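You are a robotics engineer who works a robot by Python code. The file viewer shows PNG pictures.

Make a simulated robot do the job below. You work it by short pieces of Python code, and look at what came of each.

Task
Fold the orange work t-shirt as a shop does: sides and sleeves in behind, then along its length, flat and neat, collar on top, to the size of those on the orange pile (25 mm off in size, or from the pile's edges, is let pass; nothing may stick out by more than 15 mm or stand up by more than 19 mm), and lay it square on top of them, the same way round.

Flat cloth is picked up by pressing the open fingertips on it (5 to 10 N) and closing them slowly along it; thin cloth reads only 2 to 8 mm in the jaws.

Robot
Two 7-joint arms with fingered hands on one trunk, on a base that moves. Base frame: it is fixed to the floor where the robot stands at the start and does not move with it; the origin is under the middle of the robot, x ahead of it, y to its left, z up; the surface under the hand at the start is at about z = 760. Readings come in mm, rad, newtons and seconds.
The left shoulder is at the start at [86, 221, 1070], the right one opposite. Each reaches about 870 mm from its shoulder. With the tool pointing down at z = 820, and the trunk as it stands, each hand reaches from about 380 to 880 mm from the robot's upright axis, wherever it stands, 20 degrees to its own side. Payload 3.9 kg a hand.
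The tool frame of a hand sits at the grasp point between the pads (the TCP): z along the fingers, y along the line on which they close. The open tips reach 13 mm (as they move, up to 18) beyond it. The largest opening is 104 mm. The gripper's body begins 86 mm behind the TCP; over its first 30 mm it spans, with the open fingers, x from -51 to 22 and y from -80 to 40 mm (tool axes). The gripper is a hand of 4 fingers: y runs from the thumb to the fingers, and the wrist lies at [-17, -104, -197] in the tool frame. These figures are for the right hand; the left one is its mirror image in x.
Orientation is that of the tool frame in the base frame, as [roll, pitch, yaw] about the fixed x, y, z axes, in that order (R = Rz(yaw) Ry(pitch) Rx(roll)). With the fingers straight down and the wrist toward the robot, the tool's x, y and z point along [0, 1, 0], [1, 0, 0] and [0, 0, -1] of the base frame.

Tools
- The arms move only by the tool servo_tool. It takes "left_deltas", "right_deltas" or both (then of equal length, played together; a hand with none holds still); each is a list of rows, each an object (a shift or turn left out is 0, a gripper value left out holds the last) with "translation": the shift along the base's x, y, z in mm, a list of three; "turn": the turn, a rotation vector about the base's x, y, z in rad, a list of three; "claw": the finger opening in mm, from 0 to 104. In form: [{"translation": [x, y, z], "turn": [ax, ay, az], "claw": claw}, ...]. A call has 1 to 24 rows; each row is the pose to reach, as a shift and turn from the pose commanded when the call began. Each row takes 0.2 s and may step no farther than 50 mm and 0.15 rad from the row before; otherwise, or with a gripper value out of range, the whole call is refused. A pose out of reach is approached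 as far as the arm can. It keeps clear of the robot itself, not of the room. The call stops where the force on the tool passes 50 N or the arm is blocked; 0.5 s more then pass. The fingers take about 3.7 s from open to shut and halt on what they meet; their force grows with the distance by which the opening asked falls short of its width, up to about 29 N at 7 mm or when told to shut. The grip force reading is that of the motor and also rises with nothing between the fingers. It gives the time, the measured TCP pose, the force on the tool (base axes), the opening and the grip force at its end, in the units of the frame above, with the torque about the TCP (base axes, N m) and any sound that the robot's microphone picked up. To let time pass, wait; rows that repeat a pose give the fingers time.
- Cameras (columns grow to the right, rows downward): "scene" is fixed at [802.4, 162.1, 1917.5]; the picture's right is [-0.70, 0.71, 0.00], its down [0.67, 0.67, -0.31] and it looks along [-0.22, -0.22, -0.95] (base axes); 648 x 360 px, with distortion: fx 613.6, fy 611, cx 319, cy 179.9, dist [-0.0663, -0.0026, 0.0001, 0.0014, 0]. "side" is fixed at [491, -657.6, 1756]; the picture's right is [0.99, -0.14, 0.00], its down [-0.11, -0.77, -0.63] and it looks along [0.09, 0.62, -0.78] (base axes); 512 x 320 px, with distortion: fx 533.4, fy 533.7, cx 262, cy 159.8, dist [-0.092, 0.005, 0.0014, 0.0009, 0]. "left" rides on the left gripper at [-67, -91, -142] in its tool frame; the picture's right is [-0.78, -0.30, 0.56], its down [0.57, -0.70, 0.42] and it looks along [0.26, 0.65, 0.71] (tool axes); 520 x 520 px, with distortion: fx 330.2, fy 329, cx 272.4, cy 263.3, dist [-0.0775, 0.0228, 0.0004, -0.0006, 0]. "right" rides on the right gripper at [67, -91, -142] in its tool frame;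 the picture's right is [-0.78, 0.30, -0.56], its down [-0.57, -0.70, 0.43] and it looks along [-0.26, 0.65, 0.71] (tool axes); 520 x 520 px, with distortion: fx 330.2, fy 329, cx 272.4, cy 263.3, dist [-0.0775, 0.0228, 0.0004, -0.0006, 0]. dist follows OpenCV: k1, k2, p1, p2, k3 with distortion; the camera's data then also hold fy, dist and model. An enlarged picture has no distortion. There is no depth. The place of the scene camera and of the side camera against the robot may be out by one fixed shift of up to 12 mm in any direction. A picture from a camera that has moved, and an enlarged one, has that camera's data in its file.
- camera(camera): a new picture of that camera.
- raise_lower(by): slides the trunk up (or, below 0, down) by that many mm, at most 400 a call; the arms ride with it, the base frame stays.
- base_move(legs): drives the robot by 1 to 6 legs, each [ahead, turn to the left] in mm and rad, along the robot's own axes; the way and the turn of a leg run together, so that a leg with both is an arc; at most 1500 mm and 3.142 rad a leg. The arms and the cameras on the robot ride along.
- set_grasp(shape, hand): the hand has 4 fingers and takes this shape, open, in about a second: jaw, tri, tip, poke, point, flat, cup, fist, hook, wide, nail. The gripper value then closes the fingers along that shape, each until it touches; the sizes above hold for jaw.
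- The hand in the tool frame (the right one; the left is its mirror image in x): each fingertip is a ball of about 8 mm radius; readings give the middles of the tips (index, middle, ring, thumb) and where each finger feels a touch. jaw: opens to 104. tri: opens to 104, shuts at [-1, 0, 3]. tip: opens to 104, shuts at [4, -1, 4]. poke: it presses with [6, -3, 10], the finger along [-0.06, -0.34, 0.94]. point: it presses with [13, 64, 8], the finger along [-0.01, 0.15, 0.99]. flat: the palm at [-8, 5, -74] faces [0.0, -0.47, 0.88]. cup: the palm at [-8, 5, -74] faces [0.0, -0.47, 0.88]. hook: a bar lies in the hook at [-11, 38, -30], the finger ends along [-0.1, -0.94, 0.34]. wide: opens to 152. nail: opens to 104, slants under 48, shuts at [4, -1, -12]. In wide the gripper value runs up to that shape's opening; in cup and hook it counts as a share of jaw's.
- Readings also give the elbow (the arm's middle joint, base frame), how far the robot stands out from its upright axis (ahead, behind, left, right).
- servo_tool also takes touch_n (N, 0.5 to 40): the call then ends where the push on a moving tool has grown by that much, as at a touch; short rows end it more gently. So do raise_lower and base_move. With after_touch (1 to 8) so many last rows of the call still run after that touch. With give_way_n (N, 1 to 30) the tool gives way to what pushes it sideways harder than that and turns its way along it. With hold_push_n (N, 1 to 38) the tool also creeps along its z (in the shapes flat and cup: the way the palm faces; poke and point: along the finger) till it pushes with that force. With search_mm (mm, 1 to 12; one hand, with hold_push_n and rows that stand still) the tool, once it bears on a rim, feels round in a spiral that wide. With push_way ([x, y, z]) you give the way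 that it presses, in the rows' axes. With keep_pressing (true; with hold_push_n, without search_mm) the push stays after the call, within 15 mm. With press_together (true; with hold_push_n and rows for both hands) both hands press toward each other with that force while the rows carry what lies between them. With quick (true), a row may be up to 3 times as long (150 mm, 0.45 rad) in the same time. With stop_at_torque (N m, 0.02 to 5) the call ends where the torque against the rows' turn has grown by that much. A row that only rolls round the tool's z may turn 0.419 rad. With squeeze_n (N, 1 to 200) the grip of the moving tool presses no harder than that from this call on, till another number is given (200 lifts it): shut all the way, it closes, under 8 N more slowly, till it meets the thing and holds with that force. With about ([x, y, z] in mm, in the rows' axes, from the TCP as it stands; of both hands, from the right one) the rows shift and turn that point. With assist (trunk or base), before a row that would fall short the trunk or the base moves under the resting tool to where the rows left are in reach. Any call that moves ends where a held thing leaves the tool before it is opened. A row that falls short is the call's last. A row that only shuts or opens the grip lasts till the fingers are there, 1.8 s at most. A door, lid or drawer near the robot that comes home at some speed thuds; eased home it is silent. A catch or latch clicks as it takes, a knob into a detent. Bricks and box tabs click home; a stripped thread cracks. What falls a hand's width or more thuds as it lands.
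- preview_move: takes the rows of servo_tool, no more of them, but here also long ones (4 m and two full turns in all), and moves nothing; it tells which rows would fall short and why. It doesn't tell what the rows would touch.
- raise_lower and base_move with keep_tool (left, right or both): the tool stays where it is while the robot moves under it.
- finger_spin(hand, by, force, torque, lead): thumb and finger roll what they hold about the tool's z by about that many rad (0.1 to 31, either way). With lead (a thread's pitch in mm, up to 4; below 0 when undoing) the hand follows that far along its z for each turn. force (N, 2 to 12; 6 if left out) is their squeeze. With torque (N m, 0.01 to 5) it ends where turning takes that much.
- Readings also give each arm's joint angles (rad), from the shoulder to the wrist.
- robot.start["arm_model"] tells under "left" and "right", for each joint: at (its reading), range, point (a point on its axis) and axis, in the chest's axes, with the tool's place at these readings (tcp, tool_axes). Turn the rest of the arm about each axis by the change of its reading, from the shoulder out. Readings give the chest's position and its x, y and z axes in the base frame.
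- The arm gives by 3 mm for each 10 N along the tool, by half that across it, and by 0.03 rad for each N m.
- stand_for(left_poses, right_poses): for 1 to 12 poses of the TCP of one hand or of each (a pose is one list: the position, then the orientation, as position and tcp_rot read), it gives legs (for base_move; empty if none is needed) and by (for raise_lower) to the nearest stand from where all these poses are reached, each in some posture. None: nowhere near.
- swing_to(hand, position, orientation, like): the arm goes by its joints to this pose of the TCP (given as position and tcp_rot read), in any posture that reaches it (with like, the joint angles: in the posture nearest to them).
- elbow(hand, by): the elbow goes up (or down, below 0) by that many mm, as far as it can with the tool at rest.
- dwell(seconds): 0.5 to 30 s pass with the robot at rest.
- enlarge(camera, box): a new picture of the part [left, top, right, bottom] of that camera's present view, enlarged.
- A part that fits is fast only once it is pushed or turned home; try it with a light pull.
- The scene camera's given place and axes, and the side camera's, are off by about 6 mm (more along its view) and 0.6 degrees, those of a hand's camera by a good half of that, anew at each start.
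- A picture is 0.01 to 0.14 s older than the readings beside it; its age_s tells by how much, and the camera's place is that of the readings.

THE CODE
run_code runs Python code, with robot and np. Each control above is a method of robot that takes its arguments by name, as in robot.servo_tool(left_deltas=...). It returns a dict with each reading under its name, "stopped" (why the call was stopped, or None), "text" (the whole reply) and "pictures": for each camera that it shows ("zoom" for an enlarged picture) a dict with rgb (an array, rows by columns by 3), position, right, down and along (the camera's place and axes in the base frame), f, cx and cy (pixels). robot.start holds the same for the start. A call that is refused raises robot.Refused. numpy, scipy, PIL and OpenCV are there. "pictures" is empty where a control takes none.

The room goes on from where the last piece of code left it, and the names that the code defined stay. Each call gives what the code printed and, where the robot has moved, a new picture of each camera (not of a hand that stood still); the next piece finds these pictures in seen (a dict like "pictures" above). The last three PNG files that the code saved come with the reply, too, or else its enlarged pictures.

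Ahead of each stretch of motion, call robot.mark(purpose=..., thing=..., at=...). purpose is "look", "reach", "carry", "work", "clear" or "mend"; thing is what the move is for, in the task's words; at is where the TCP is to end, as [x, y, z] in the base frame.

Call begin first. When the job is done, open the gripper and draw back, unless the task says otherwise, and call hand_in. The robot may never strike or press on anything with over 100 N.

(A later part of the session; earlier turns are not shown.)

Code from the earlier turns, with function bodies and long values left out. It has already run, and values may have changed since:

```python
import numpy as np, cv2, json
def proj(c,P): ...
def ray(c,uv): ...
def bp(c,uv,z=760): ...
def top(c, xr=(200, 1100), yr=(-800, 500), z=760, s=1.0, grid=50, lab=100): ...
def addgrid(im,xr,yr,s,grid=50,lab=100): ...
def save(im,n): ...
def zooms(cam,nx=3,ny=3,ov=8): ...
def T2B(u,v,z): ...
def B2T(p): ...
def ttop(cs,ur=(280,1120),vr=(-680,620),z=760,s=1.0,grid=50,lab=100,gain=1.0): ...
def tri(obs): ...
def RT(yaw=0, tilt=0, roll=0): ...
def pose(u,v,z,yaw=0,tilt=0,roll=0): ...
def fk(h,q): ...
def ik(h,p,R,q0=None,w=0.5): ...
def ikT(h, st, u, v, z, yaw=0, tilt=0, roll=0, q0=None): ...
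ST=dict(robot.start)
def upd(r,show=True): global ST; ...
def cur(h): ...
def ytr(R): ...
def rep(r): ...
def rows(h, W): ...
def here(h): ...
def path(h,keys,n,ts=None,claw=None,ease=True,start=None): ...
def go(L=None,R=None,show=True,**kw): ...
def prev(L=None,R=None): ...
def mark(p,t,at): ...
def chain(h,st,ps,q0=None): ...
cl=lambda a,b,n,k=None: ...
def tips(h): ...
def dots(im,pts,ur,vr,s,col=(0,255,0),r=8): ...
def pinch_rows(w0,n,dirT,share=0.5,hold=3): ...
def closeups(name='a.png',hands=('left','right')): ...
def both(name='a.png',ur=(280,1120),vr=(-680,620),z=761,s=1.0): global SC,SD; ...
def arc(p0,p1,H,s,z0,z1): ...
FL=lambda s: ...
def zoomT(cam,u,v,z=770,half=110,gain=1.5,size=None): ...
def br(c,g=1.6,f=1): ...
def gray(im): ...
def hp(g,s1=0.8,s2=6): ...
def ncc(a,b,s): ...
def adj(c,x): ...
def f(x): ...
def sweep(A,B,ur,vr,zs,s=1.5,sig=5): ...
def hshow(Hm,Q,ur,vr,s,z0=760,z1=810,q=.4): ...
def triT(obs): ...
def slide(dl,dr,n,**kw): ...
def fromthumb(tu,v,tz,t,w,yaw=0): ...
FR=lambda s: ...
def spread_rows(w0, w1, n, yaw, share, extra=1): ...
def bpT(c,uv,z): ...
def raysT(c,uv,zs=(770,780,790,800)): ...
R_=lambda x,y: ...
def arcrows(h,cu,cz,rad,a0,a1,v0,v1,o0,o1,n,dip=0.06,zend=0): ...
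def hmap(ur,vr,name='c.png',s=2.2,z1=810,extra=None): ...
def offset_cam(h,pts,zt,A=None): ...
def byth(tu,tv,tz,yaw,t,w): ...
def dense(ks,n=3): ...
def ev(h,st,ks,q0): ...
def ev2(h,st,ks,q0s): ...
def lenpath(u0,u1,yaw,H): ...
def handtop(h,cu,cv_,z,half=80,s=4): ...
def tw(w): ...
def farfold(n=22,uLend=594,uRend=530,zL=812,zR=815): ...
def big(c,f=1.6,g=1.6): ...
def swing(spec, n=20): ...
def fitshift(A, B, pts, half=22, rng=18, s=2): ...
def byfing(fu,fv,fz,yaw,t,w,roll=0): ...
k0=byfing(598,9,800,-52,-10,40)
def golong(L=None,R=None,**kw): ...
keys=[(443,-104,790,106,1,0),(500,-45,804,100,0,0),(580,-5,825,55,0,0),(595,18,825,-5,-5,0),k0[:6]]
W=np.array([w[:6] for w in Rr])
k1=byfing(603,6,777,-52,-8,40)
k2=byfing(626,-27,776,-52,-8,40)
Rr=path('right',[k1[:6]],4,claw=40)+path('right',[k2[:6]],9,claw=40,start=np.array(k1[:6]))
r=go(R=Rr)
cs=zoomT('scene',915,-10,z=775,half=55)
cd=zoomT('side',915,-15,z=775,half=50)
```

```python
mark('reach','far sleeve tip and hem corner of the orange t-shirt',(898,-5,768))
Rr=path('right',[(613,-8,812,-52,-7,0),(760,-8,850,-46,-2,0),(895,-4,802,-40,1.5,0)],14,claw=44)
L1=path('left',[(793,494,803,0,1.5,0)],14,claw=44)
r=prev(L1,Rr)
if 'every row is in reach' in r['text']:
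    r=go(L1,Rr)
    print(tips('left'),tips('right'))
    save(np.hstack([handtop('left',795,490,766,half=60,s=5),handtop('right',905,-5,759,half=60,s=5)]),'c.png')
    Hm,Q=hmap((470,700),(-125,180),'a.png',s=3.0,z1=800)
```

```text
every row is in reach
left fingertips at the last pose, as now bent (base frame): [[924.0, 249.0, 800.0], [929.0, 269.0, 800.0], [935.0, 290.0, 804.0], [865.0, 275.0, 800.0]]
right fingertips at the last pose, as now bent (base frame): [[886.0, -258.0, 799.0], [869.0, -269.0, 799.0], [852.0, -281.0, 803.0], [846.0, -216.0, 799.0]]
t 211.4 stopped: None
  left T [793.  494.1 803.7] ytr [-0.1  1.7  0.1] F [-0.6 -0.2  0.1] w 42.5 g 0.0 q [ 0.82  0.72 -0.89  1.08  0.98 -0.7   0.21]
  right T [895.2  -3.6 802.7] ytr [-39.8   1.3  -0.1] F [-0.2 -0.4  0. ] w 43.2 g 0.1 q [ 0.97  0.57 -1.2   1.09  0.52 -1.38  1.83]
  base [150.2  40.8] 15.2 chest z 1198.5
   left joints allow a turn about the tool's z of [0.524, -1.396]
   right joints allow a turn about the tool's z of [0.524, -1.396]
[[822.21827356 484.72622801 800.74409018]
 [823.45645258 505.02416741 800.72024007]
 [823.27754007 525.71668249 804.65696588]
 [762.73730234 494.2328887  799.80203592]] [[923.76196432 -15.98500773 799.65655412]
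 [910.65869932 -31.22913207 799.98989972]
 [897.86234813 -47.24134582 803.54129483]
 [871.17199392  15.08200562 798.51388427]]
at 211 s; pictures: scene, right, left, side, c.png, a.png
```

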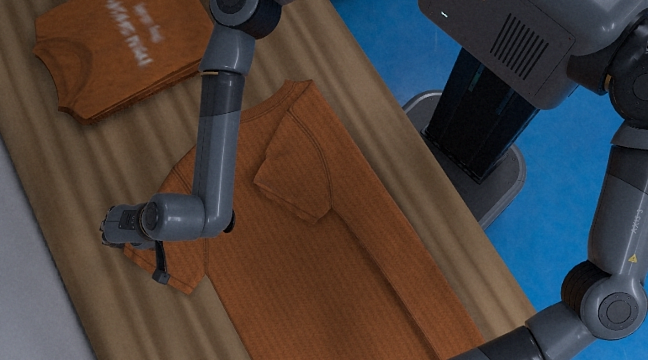

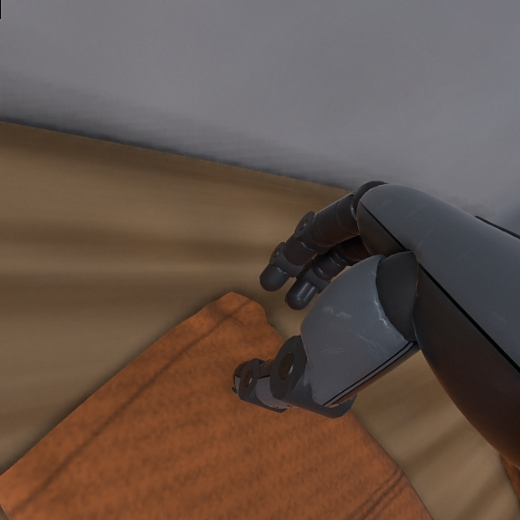

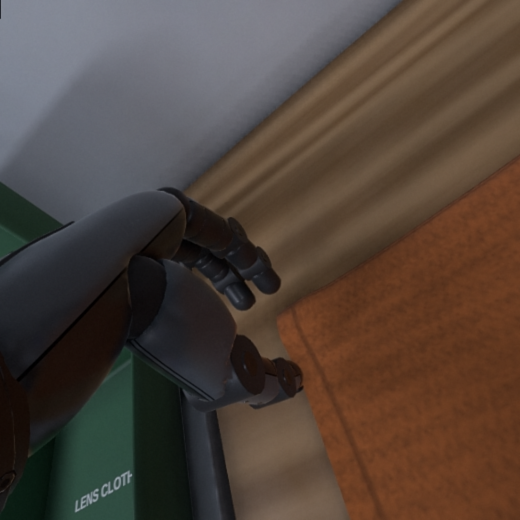

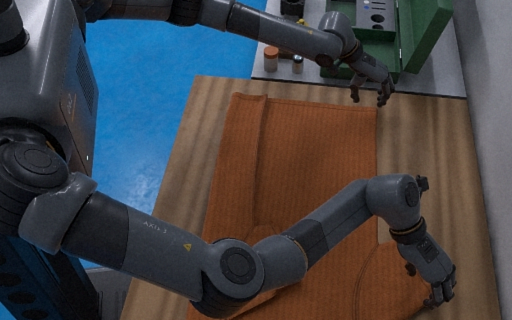

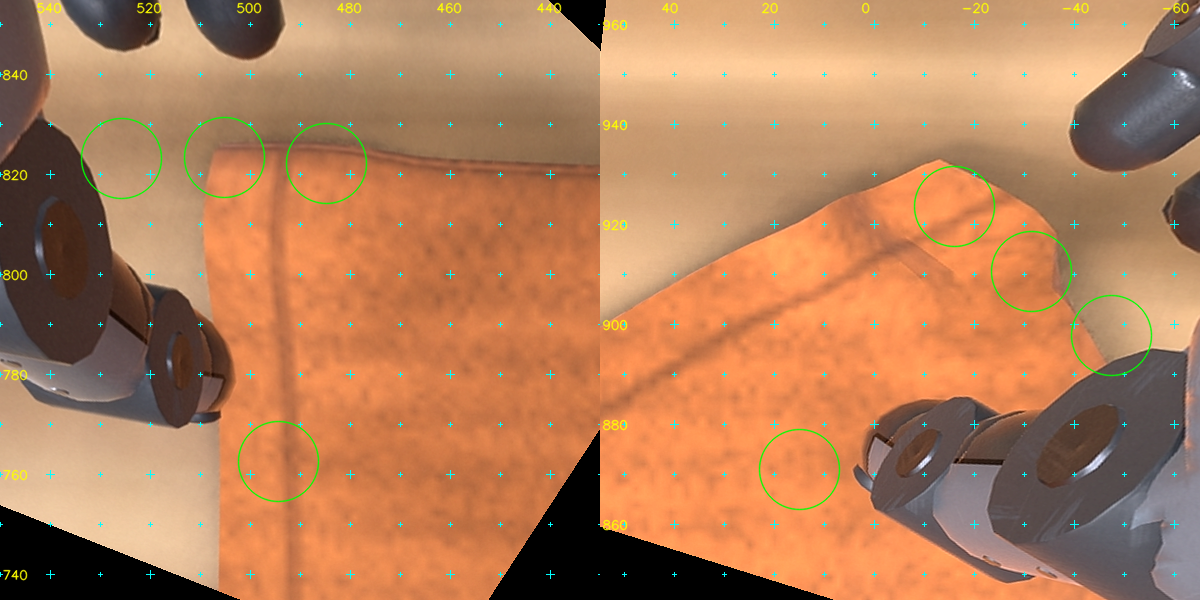

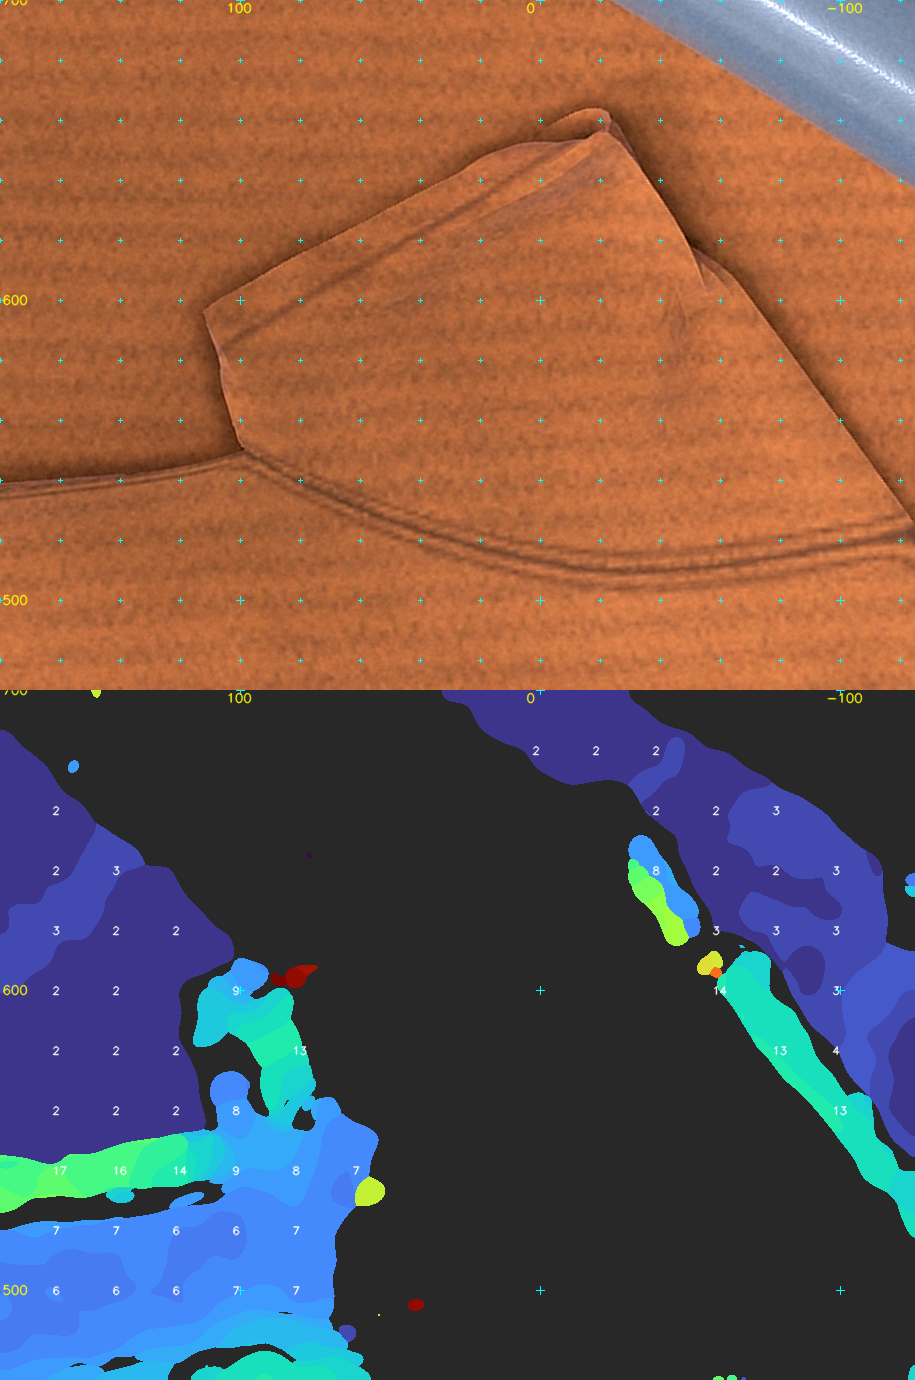

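```python
cd=zoomT('side',795,490,z=780,half=60);im=big(cd,2,1.6)
for t in tips('left'):
    for z,col in ((t[2],(0,255,0)),(773,(255,255,0))):
        p=proj(cd,T2B(t[0],t[1],z))*2;cv2.circle(im,(int(p[0]),int(p[1])),int(8*2*cd['f']/1380),col,1)
save(im,'b.png')
```

```text
at 211 s; pictures: b.png
```

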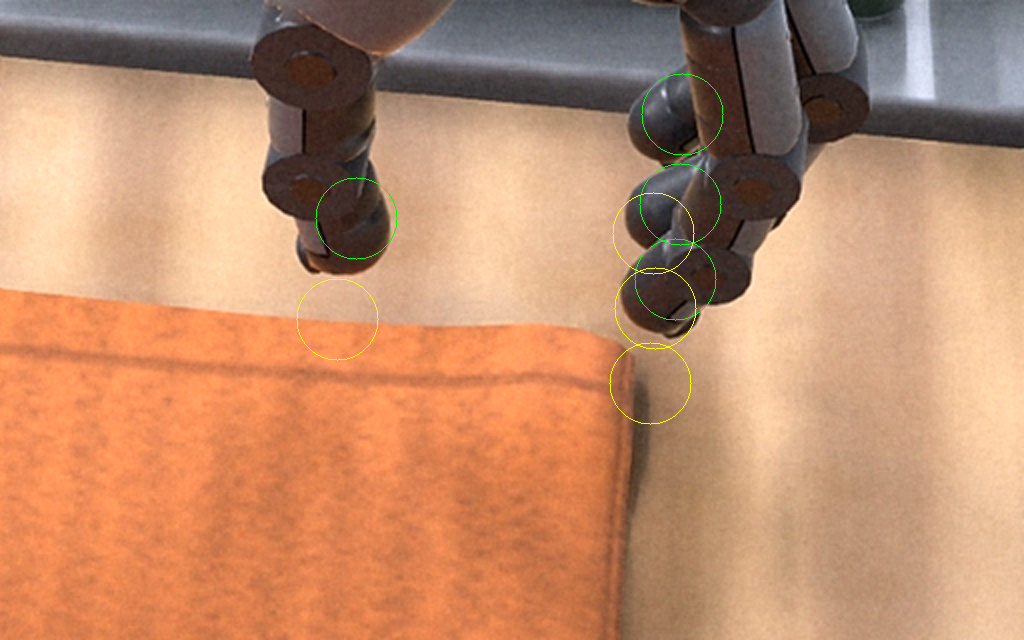

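```python
L1=path('left',[(791,491,781,0,1.5,0)],5,claw=44)
Rr=path('right',[(904,-11,785,-40,1.5,0),(904.4,-11.3,771,-40,1.5,0)],5,claw=44)
r=go(L1,Rr)
r=upd(robot.servo_tool(left_deltas=[{}]*6,right_deltas=[{}]*6,hold_push_n=7))
print(tips('left'),tips('right'))
save(np.hstack([handtop('left',795,490,766,half=60,s=5),handtop('right',905,-5,759,half=60,s=5)]),'c.png')
```

```text
t 212.8 stopped: None
  left T [791.4 491.4 780.6] ytr [0.2 1.2 0. ] F [-0.3  0.1  0.3] w 42.5 g 0.1 q [ 0.82  0.68 -0.9   1.02  0.98 -0.67  0.2 ]
  right T [904.3 -11.5 770.5] ytr [-40.2   1.6  -0.1] F [ 0.1 -0.4  0.4] w 43.2 g 0.1 q [ 0.96  0.5  -1.22  0.93  0.51 -1.28  1.83]
  base [150.2  40.8] 15.2 chest z 1198.5
   left joints allow a turn about the tool's z of [0.349, -1.396]
   right joints allow a turn about the tool's z of [0.349, -1.222]
t 214.3 stopped: None
  left T [791.3 490.8 777. ] ytr [0.1 1.1 0.1] F [0.3 1.1 6.2] w 43.2 g 0.1 q [ 0.82  0.66 -0.9   0.99  0.98 -0.66  0.18]
  right T [904.  -10.9 767.8] ytr [-40.2   1.4   0.3] F [ 0.5 -0.7  6.1] w 44.3 g 0.0 q [ 0.96  0.48 -1.22  0.9   0.51 -1.26  1.82]
  base [150.2  40.8] 15.2 chest z 1198.3
   left_mean force [0.1, 0.43, 4.39]
   right_mean force [0.05, -0.6, 4.59]
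   left joints allow a turn about the tool's z of [0.349, -1.396]
   right joints allow a turn about the tool's z of [0.349, -1.222]
[[820.52565186 481.5795626  773.75224555]
 [821.68192476 501.88231478 773.71637455]
 [821.45920721 522.57403199 777.65505906]
 [760.69703137 491.54615177 773.50070761]] [[932.5391499  -23.4980373  764.87794292]
 [919.32786416 -38.65109158 765.06997192]
 [906.39865243 -54.58741155 768.4786652 ]
 [880.17551047   7.94151565 763.54611115]]
at 214 s; pictures: scene, right, left, side, c.png
```

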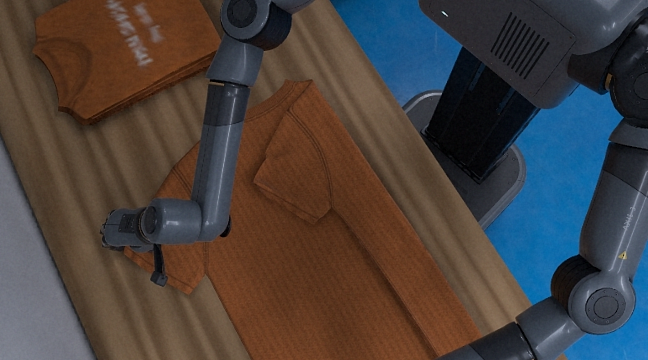

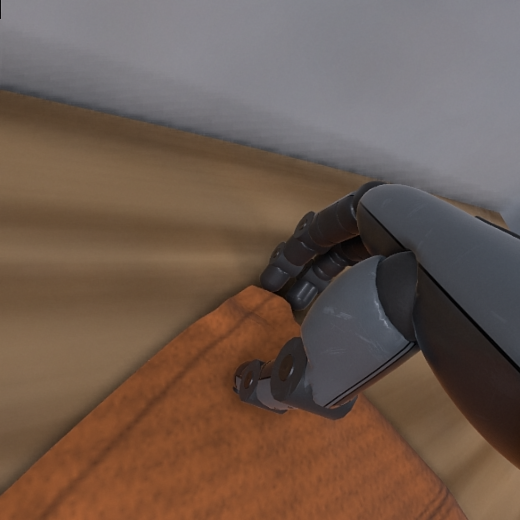

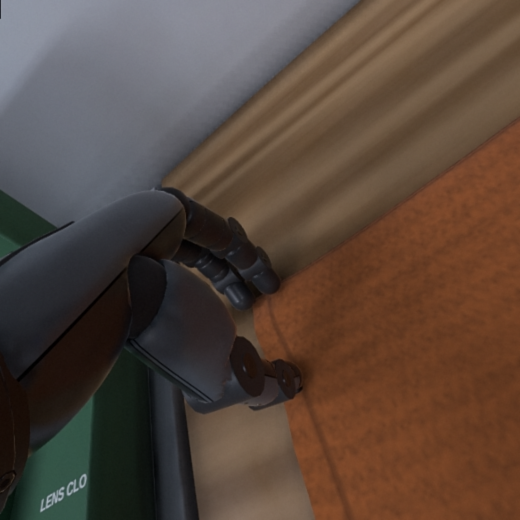

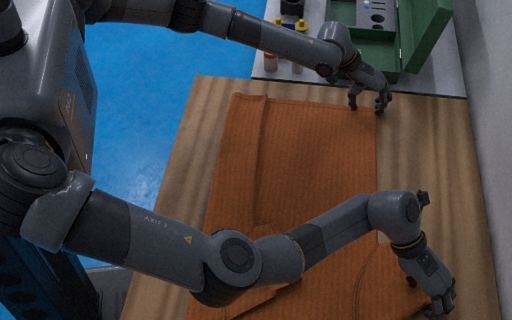

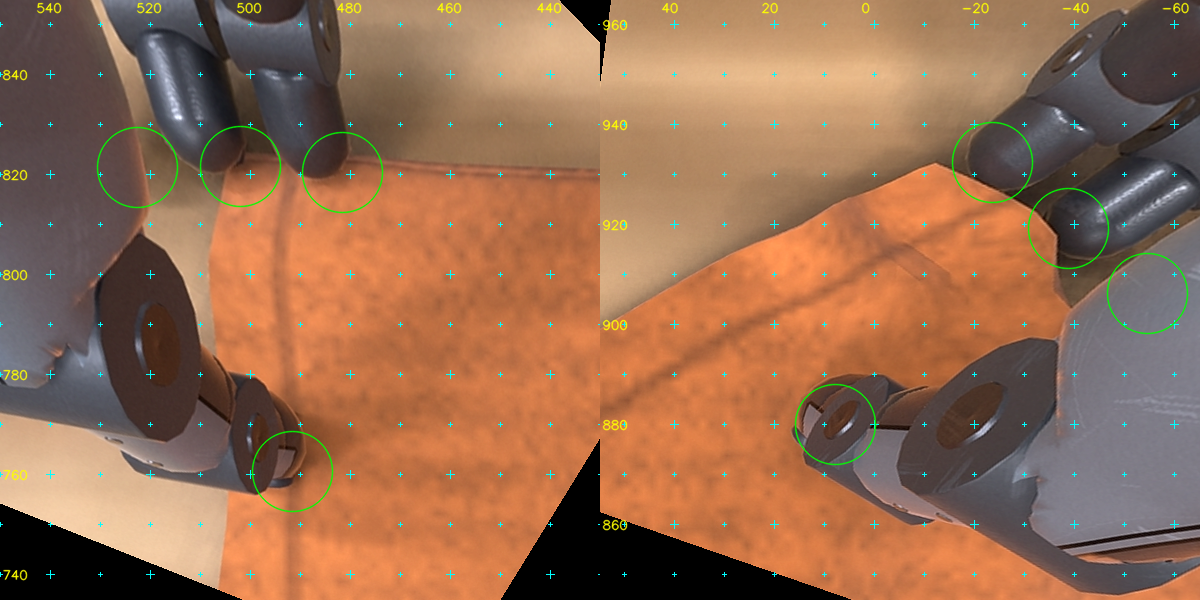

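```python
def pinchrows(h,w0,n=11,creep=0.12,hold=2):
    h0=here(h);T=tips(h)[3];yaw=h0[3];d=np.array([np.cos(np.radians(yaw)),np.sin(np.radians(yaw))])
    def tw(w): return h0[4]+float(np.interp(w,[0,5,10,20,44],[7.6,3.6,1.6,0.4,0]))
    b0=np.array(byth(*T,yaw,tw(w0),w0)[:3]);off=h0[:3]-b0;W=[]
    for w in list(np.linspace(w0,0,n+1)[1:])+[0]*hold:
        b=byth(T[0]+creep*(w0-w)*d[0],T[1]+creep*(w0-w)*d[1],T[2],yaw,tw(w),w);W.append(list(np.array(b[:3])+off)+list(b[3:]))
    return W
L1=pinchrows('left',43.5);Rr=pinchrows('right',44)
mark('work','pinch the far sleeve tip and hem corner',Rr[-1])
r=go(L1,Rr,hold_push_n=7)
print(ST['left_fingertips'],ST['right_fingertips'])
closeups('a.png')
```

```text
t 217.4 stopped: None
  left T [774.9 490.8 773.9] ytr [ 0.1  9.3 -0.2] F [-1.4 -0.3  6.4] w 5.0 g 29.1 q [ 0.66  0.74 -0.84  1.18  0.8  -0.52  0.32]
  right T [892.   -1.2 764.5] ytr [-40.4   9.4   0. ] F [ 1.4 -2.1  8. ] w 7.9 g 29.0 q [ 0.93  0.46 -1.29  0.95  0.36 -1.34  1.95]
  base [150.2  40.8] 15.2 chest z 1198.4
   left_mean force [-0.57, -0.05, 6.1]
   right_mean force [0.63, -2.41, 7.71]
   left joints allow a turn about the tool's z of [0.175, -1.745]
   right joints allow a turn about the tool's z of [0.349, -1.396]
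[[-8.9, 13.8, 3.3], [10.7, 5.3, 0.9], [30.0, 7.6, 0.1], [-0.3, 1.5, -0.2]] [[8.2, 13.3, 4.5], [-11.2, 13.5, 4.1], [-30.2, 7.9, 0.7], [0.7, -2.8, -1.1]]
at 217 s; pictures: scene, right, left, side, a.png
```

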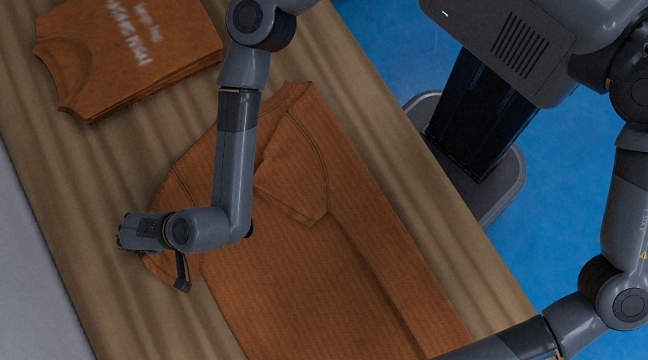

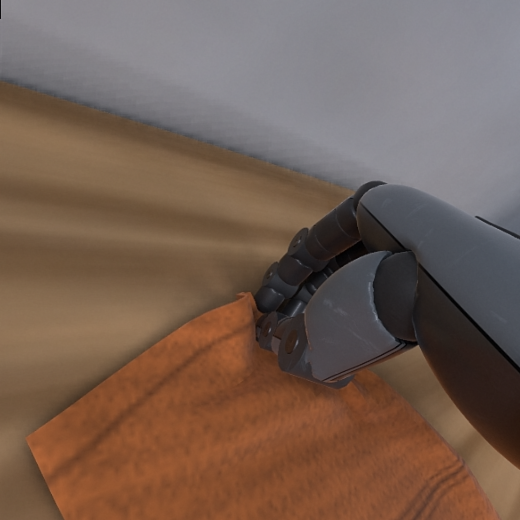

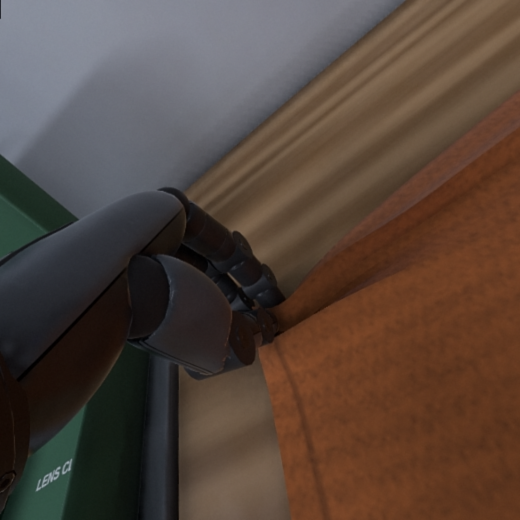

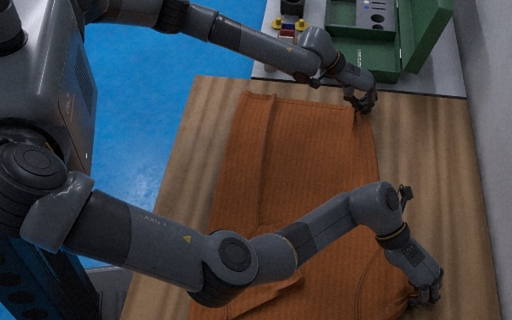

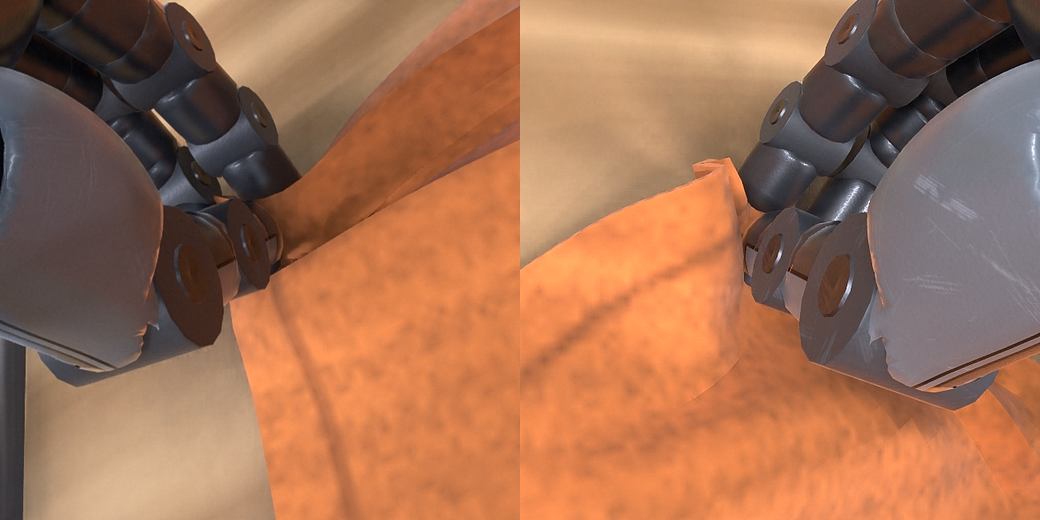

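```python
mark('work','fold the far side and sleeve of the orange t-shirt',(890,-2,800))
L1=path('left',[(778,491,806,0,4,0)],5);Rr=path('right',[(893,-3,802,-38,4,0)],5)
r=go(L1,Rr)
both('a.png',ur=(380,980),vr=(-260,580),s=1.3)
closeups('c.png')
```

```text
t 218.8 stopped: None
  left T [778.2 490.6 801.1] ytr [0.3 3.7 0.1] F [-0.5 -0.4 -0.1] w 3.6 g 28.7 q [ 0.74  0.77 -0.85  1.2   0.89 -0.68  0.3 ]
  right T [892.6  -2.8 797.5] ytr [-37.7   3.8  -0.4] F [-0.1 -0.4 -0.1] w 6.8 g 28.9 q [ 0.94  0.56 -1.2   1.1   0.45 -1.37  1.83]
  base [150.2  40.8] 15.2 chest z 1198.3
   left joints allow a turn about the tool's z of [0.698, -1.571]
   right joints allow a turn about the tool's z of [0.524, -1.396]
at 219 s; pictures: scene, right, left, side, a.png, b.png, c.png
```

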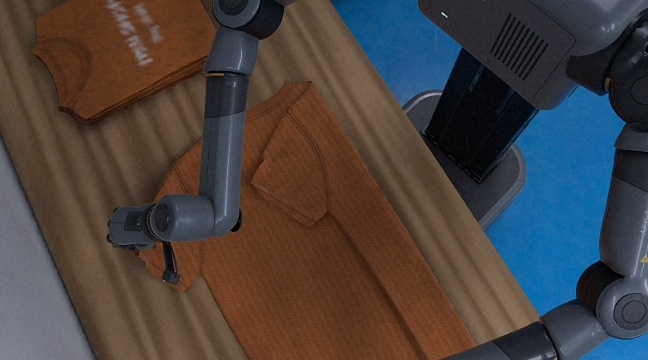

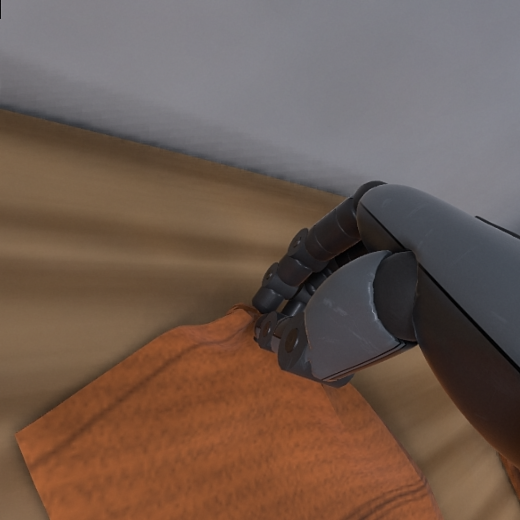

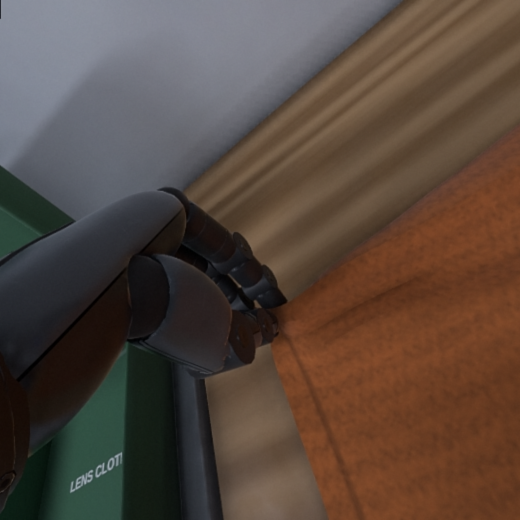

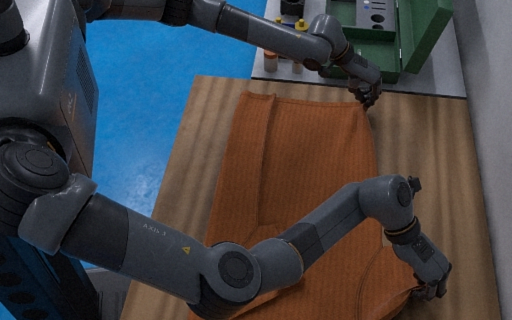

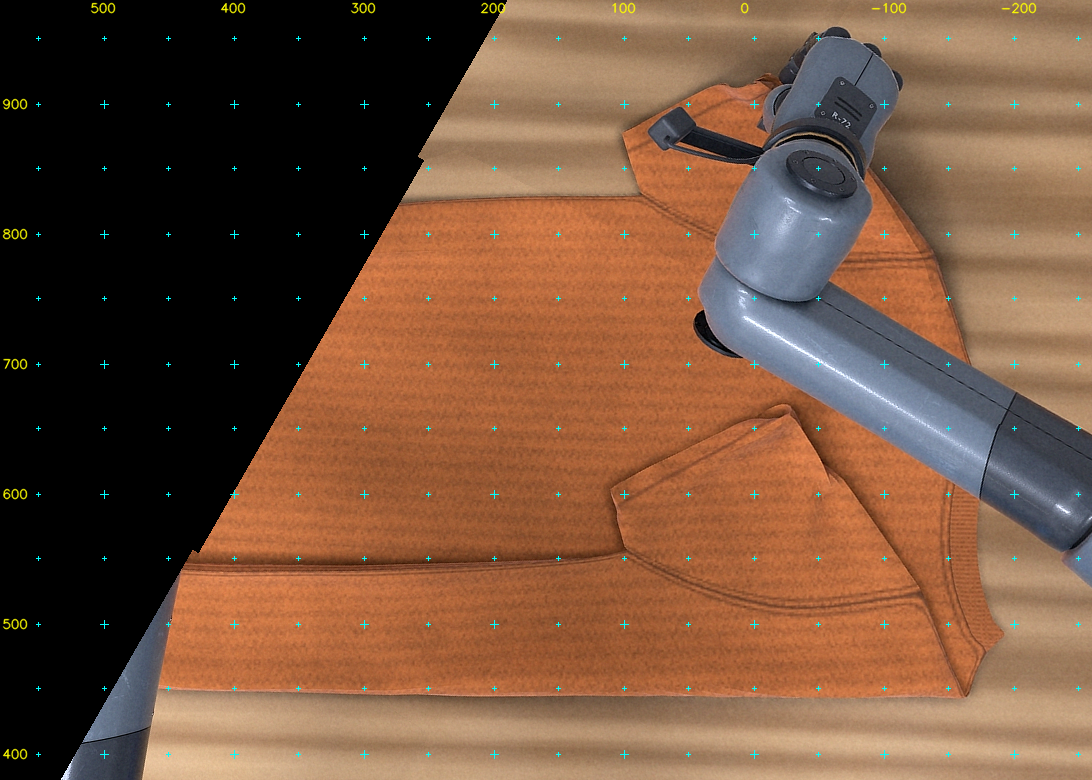

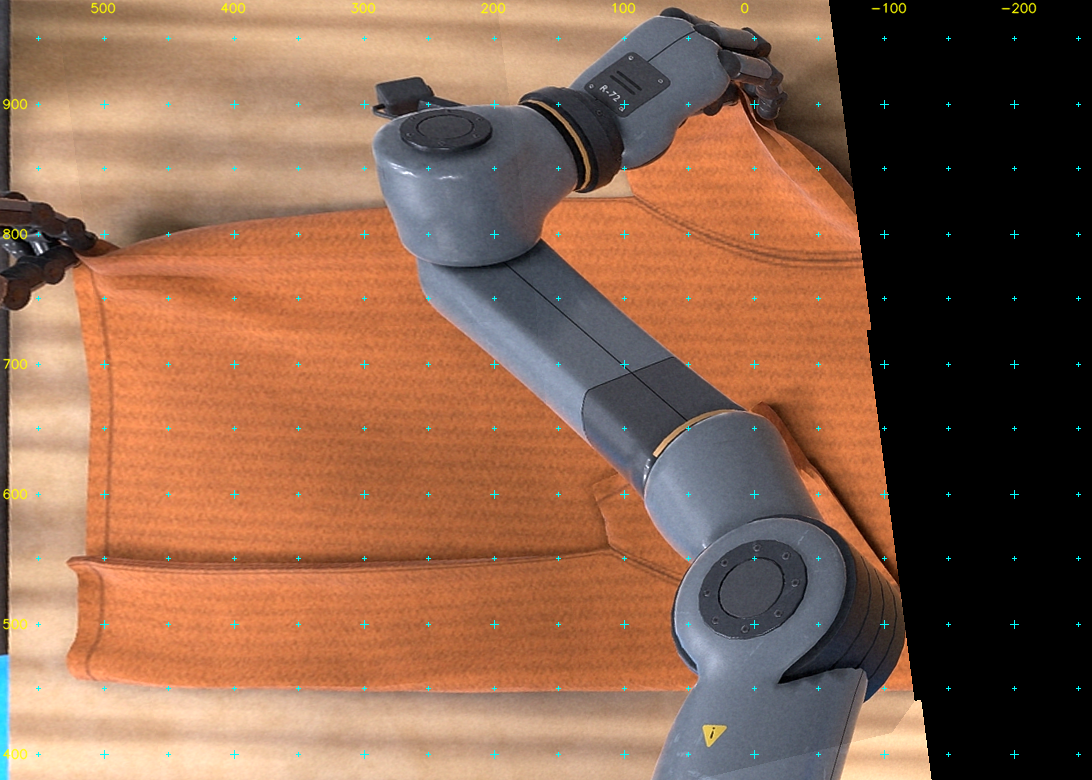

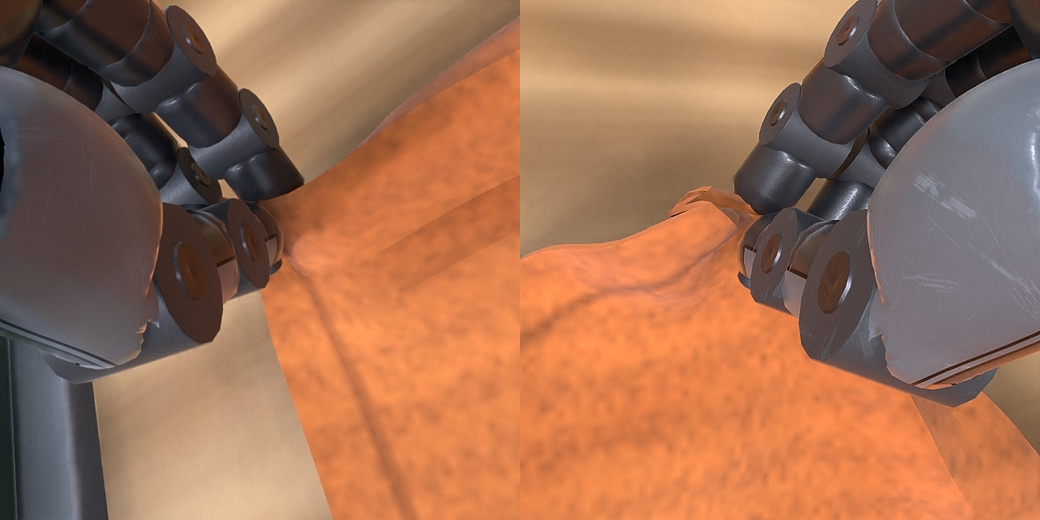

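```python
o=swing({'left':(727,778,60,672,803,492,(0,33,0)),'right':(711,767,181,546,812,1,(0,34,0))},n=22)
Lf,Rf=o['left'],o['right']
print(np.round(np.array([w[:6] for w in Lf])[::4],0));print(np.round(np.array([w[:6] for w in Rf])[::4],0))
r=prev(Lf,Rf)
if 'every row is in reach' in r['text']:
    mark('work','fold the far side and sleeve of the orange t-shirt',Rf[-1])
    r=go(Lf,Rf)
    both('a.png',ur=(380,860),vr=(-260,580),s=1.3)
    c2=zoomT('side',680,470,z=780,half=80);save(big(c2,2),'c.png')
```

```text
[[777. 491. 804.   0.   4.   0.]
 [767. 491. 822.   0.   5.   0.]
 [742. 491. 836.   0.  12.   0.]
 [712. 491. 836.   0.  23.   0.]
 [687. 492. 823.   0.  31.   0.]
 [674. 492. 806.   0.  33.   0.]]
[[890.  -3. 810. -38.   4.  -0.]
 [855.  -2. 877. -36.   5.  -0.]
 [774.  -1. 937. -26.  13.  -0.]
 [665.  -0. 942. -13.  24.  -0.]
 [579.   0. 891.  -3.  32.  -0.]
 [548.   1. 824.  -0.  34.  -0.]]
every row is in reach
left fingertips at the last pose, as now bent (base frame): [[789.0, 286.0, 807.0], [785.0, 307.0, 804.0], [791.0, 325.0, 806.0], [779.0, 298.0, 804.0]]
right fingertips at the last pose, as now bent (base frame): [[541.0, -138.0, 815.0], [536.0, -157.0, 815.0], [525.0, -173.0, 814.0], [525.0, -141.0, 810.0]]
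t 223.9 stopped: None
  left T [671.8 493.  802.4] ytr [-0.3 32.7  0.1] F [-0.5 -0.4  0.9] w 3.2 g 28.5 q [ 0.01  0.75 -0.41  1.62  0.21 -0.15  0.52]
  right T [545.2   1.4 811. ] ytr [-0.3 33.7  0.3] F [-0.2 -0.3  0.6] w 5.4 g 29.1 q [ 0.41  0.94 -1.72  2.15 -0.82 -1.75  2.08]
  base [150.2  40.8] 15.2 chest z 1198.5
   left joints allow a turn about the tool's z of [5.236, -0.873]
   right joints allow a turn about the tool's z of [1.92, -4.189]
at 224 s; pictures: scene, right, left, side, a.png, b.png, c.png
```

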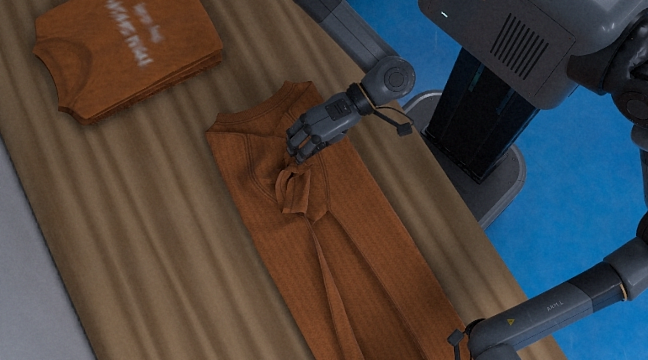

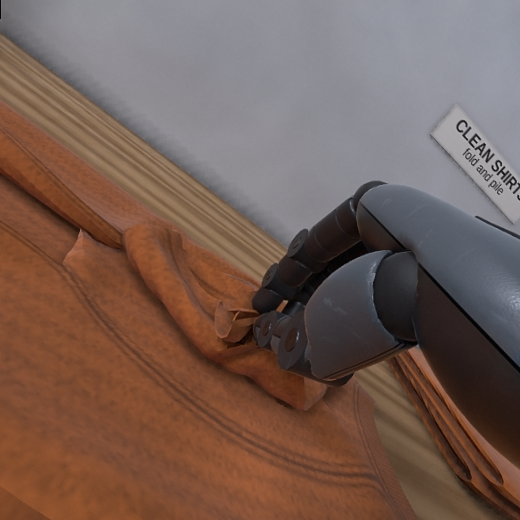

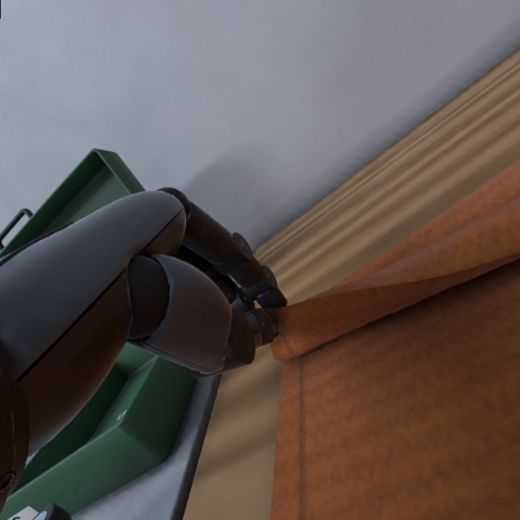

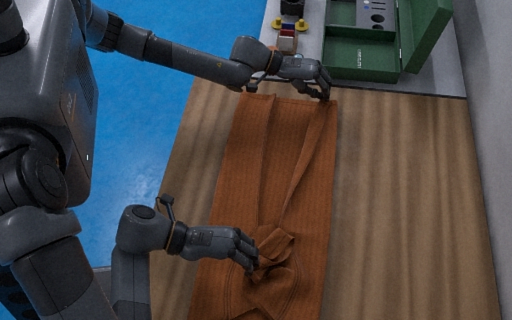

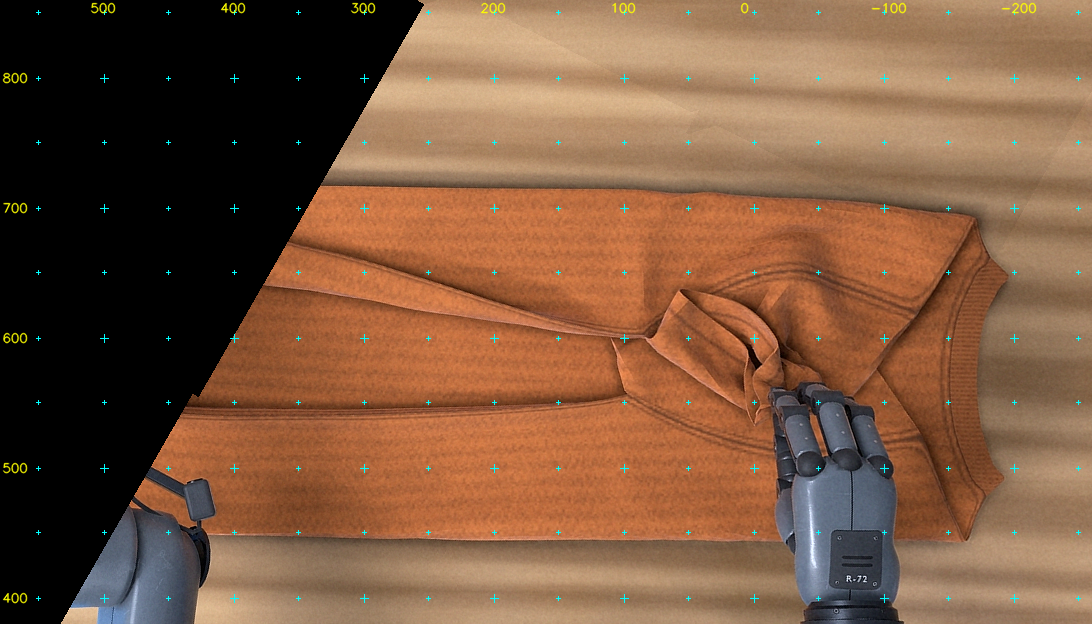

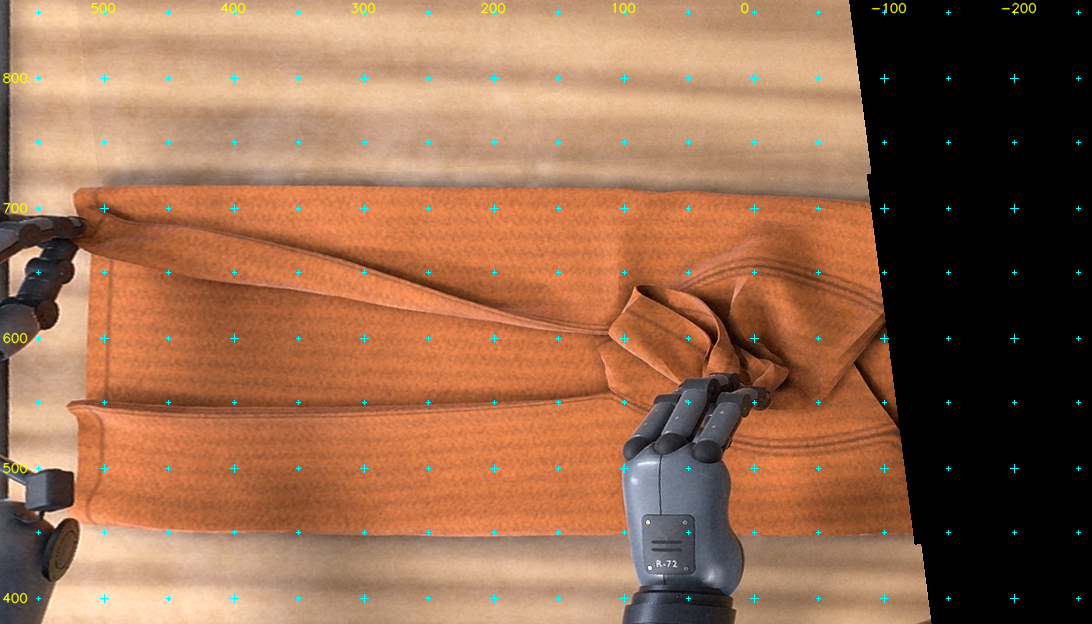

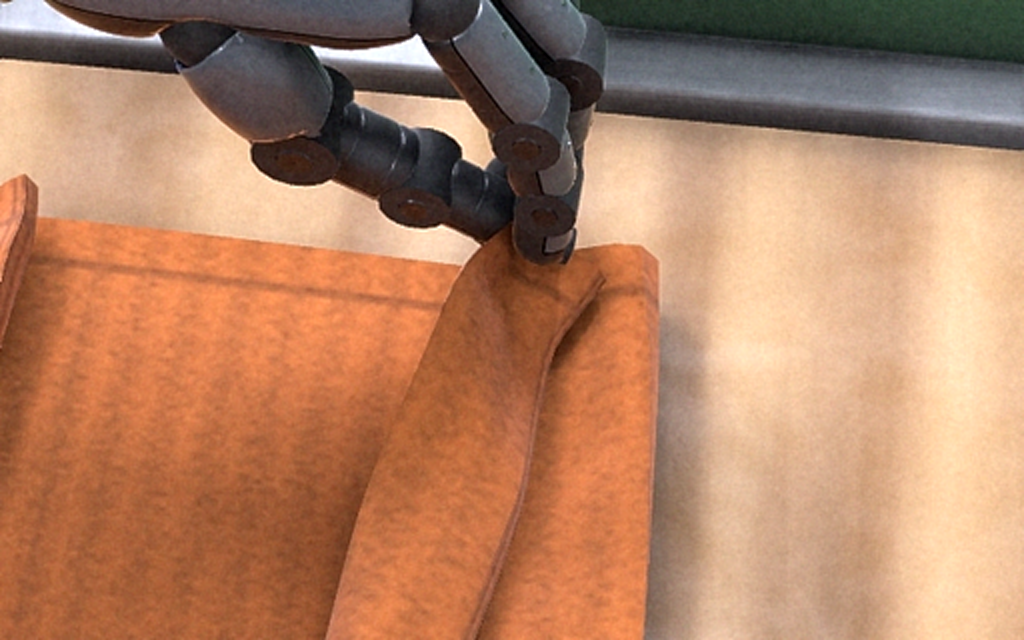

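```python
mark('work','lay the far flap edge flat',(690,470,825))
L1=[[u,493,z,0,t,0,w] for u,z,t,w in ((670,802,33,8),(668,802,33,14),(666,803,32,20),(664,806,31,26))]
L1+=path('left',[(668,485,830,0,20,0),(690,455,835,0,-5,0)],8,claw=30,start=np.array(L1[-1][:6]))
r=go(L=L1)
both('a.png',ur=(380,860),vr=(-260,580),s=1.3)
Hm,Q=hmap((560,740),(90,440),'c.png',s=3,z1=810)
c2=zoomT('side',660,450,z=780,half=90);save(big(c2,2),'a.png')
```

```text
t 227.0 stopped: None
  left T [690.3 453.9 834. ] ytr [ 0.2 -4.9  0.1] F [-0.5 -0.4 -0.2] w 28.4 g 0.0 q [ 0.59  0.98 -0.8   1.67  0.85 -0.96  0.49]
  right T [545.4   1.5 811.3] ytr [-0.3 33.6  0.3] F [-0.4 -0.4  0.6] w 5.4 g 29.1 q [ 0.41  0.94 -1.71  2.15 -0.82 -1.75  2.08]
  base [150.2  40.8] 15.2 chest z 1198.0
   left joints allow a turn about the tool's z of [1.571, -2.443]
at 227 s; pictures: scene, left, side, b.png, c.png, a.png
```

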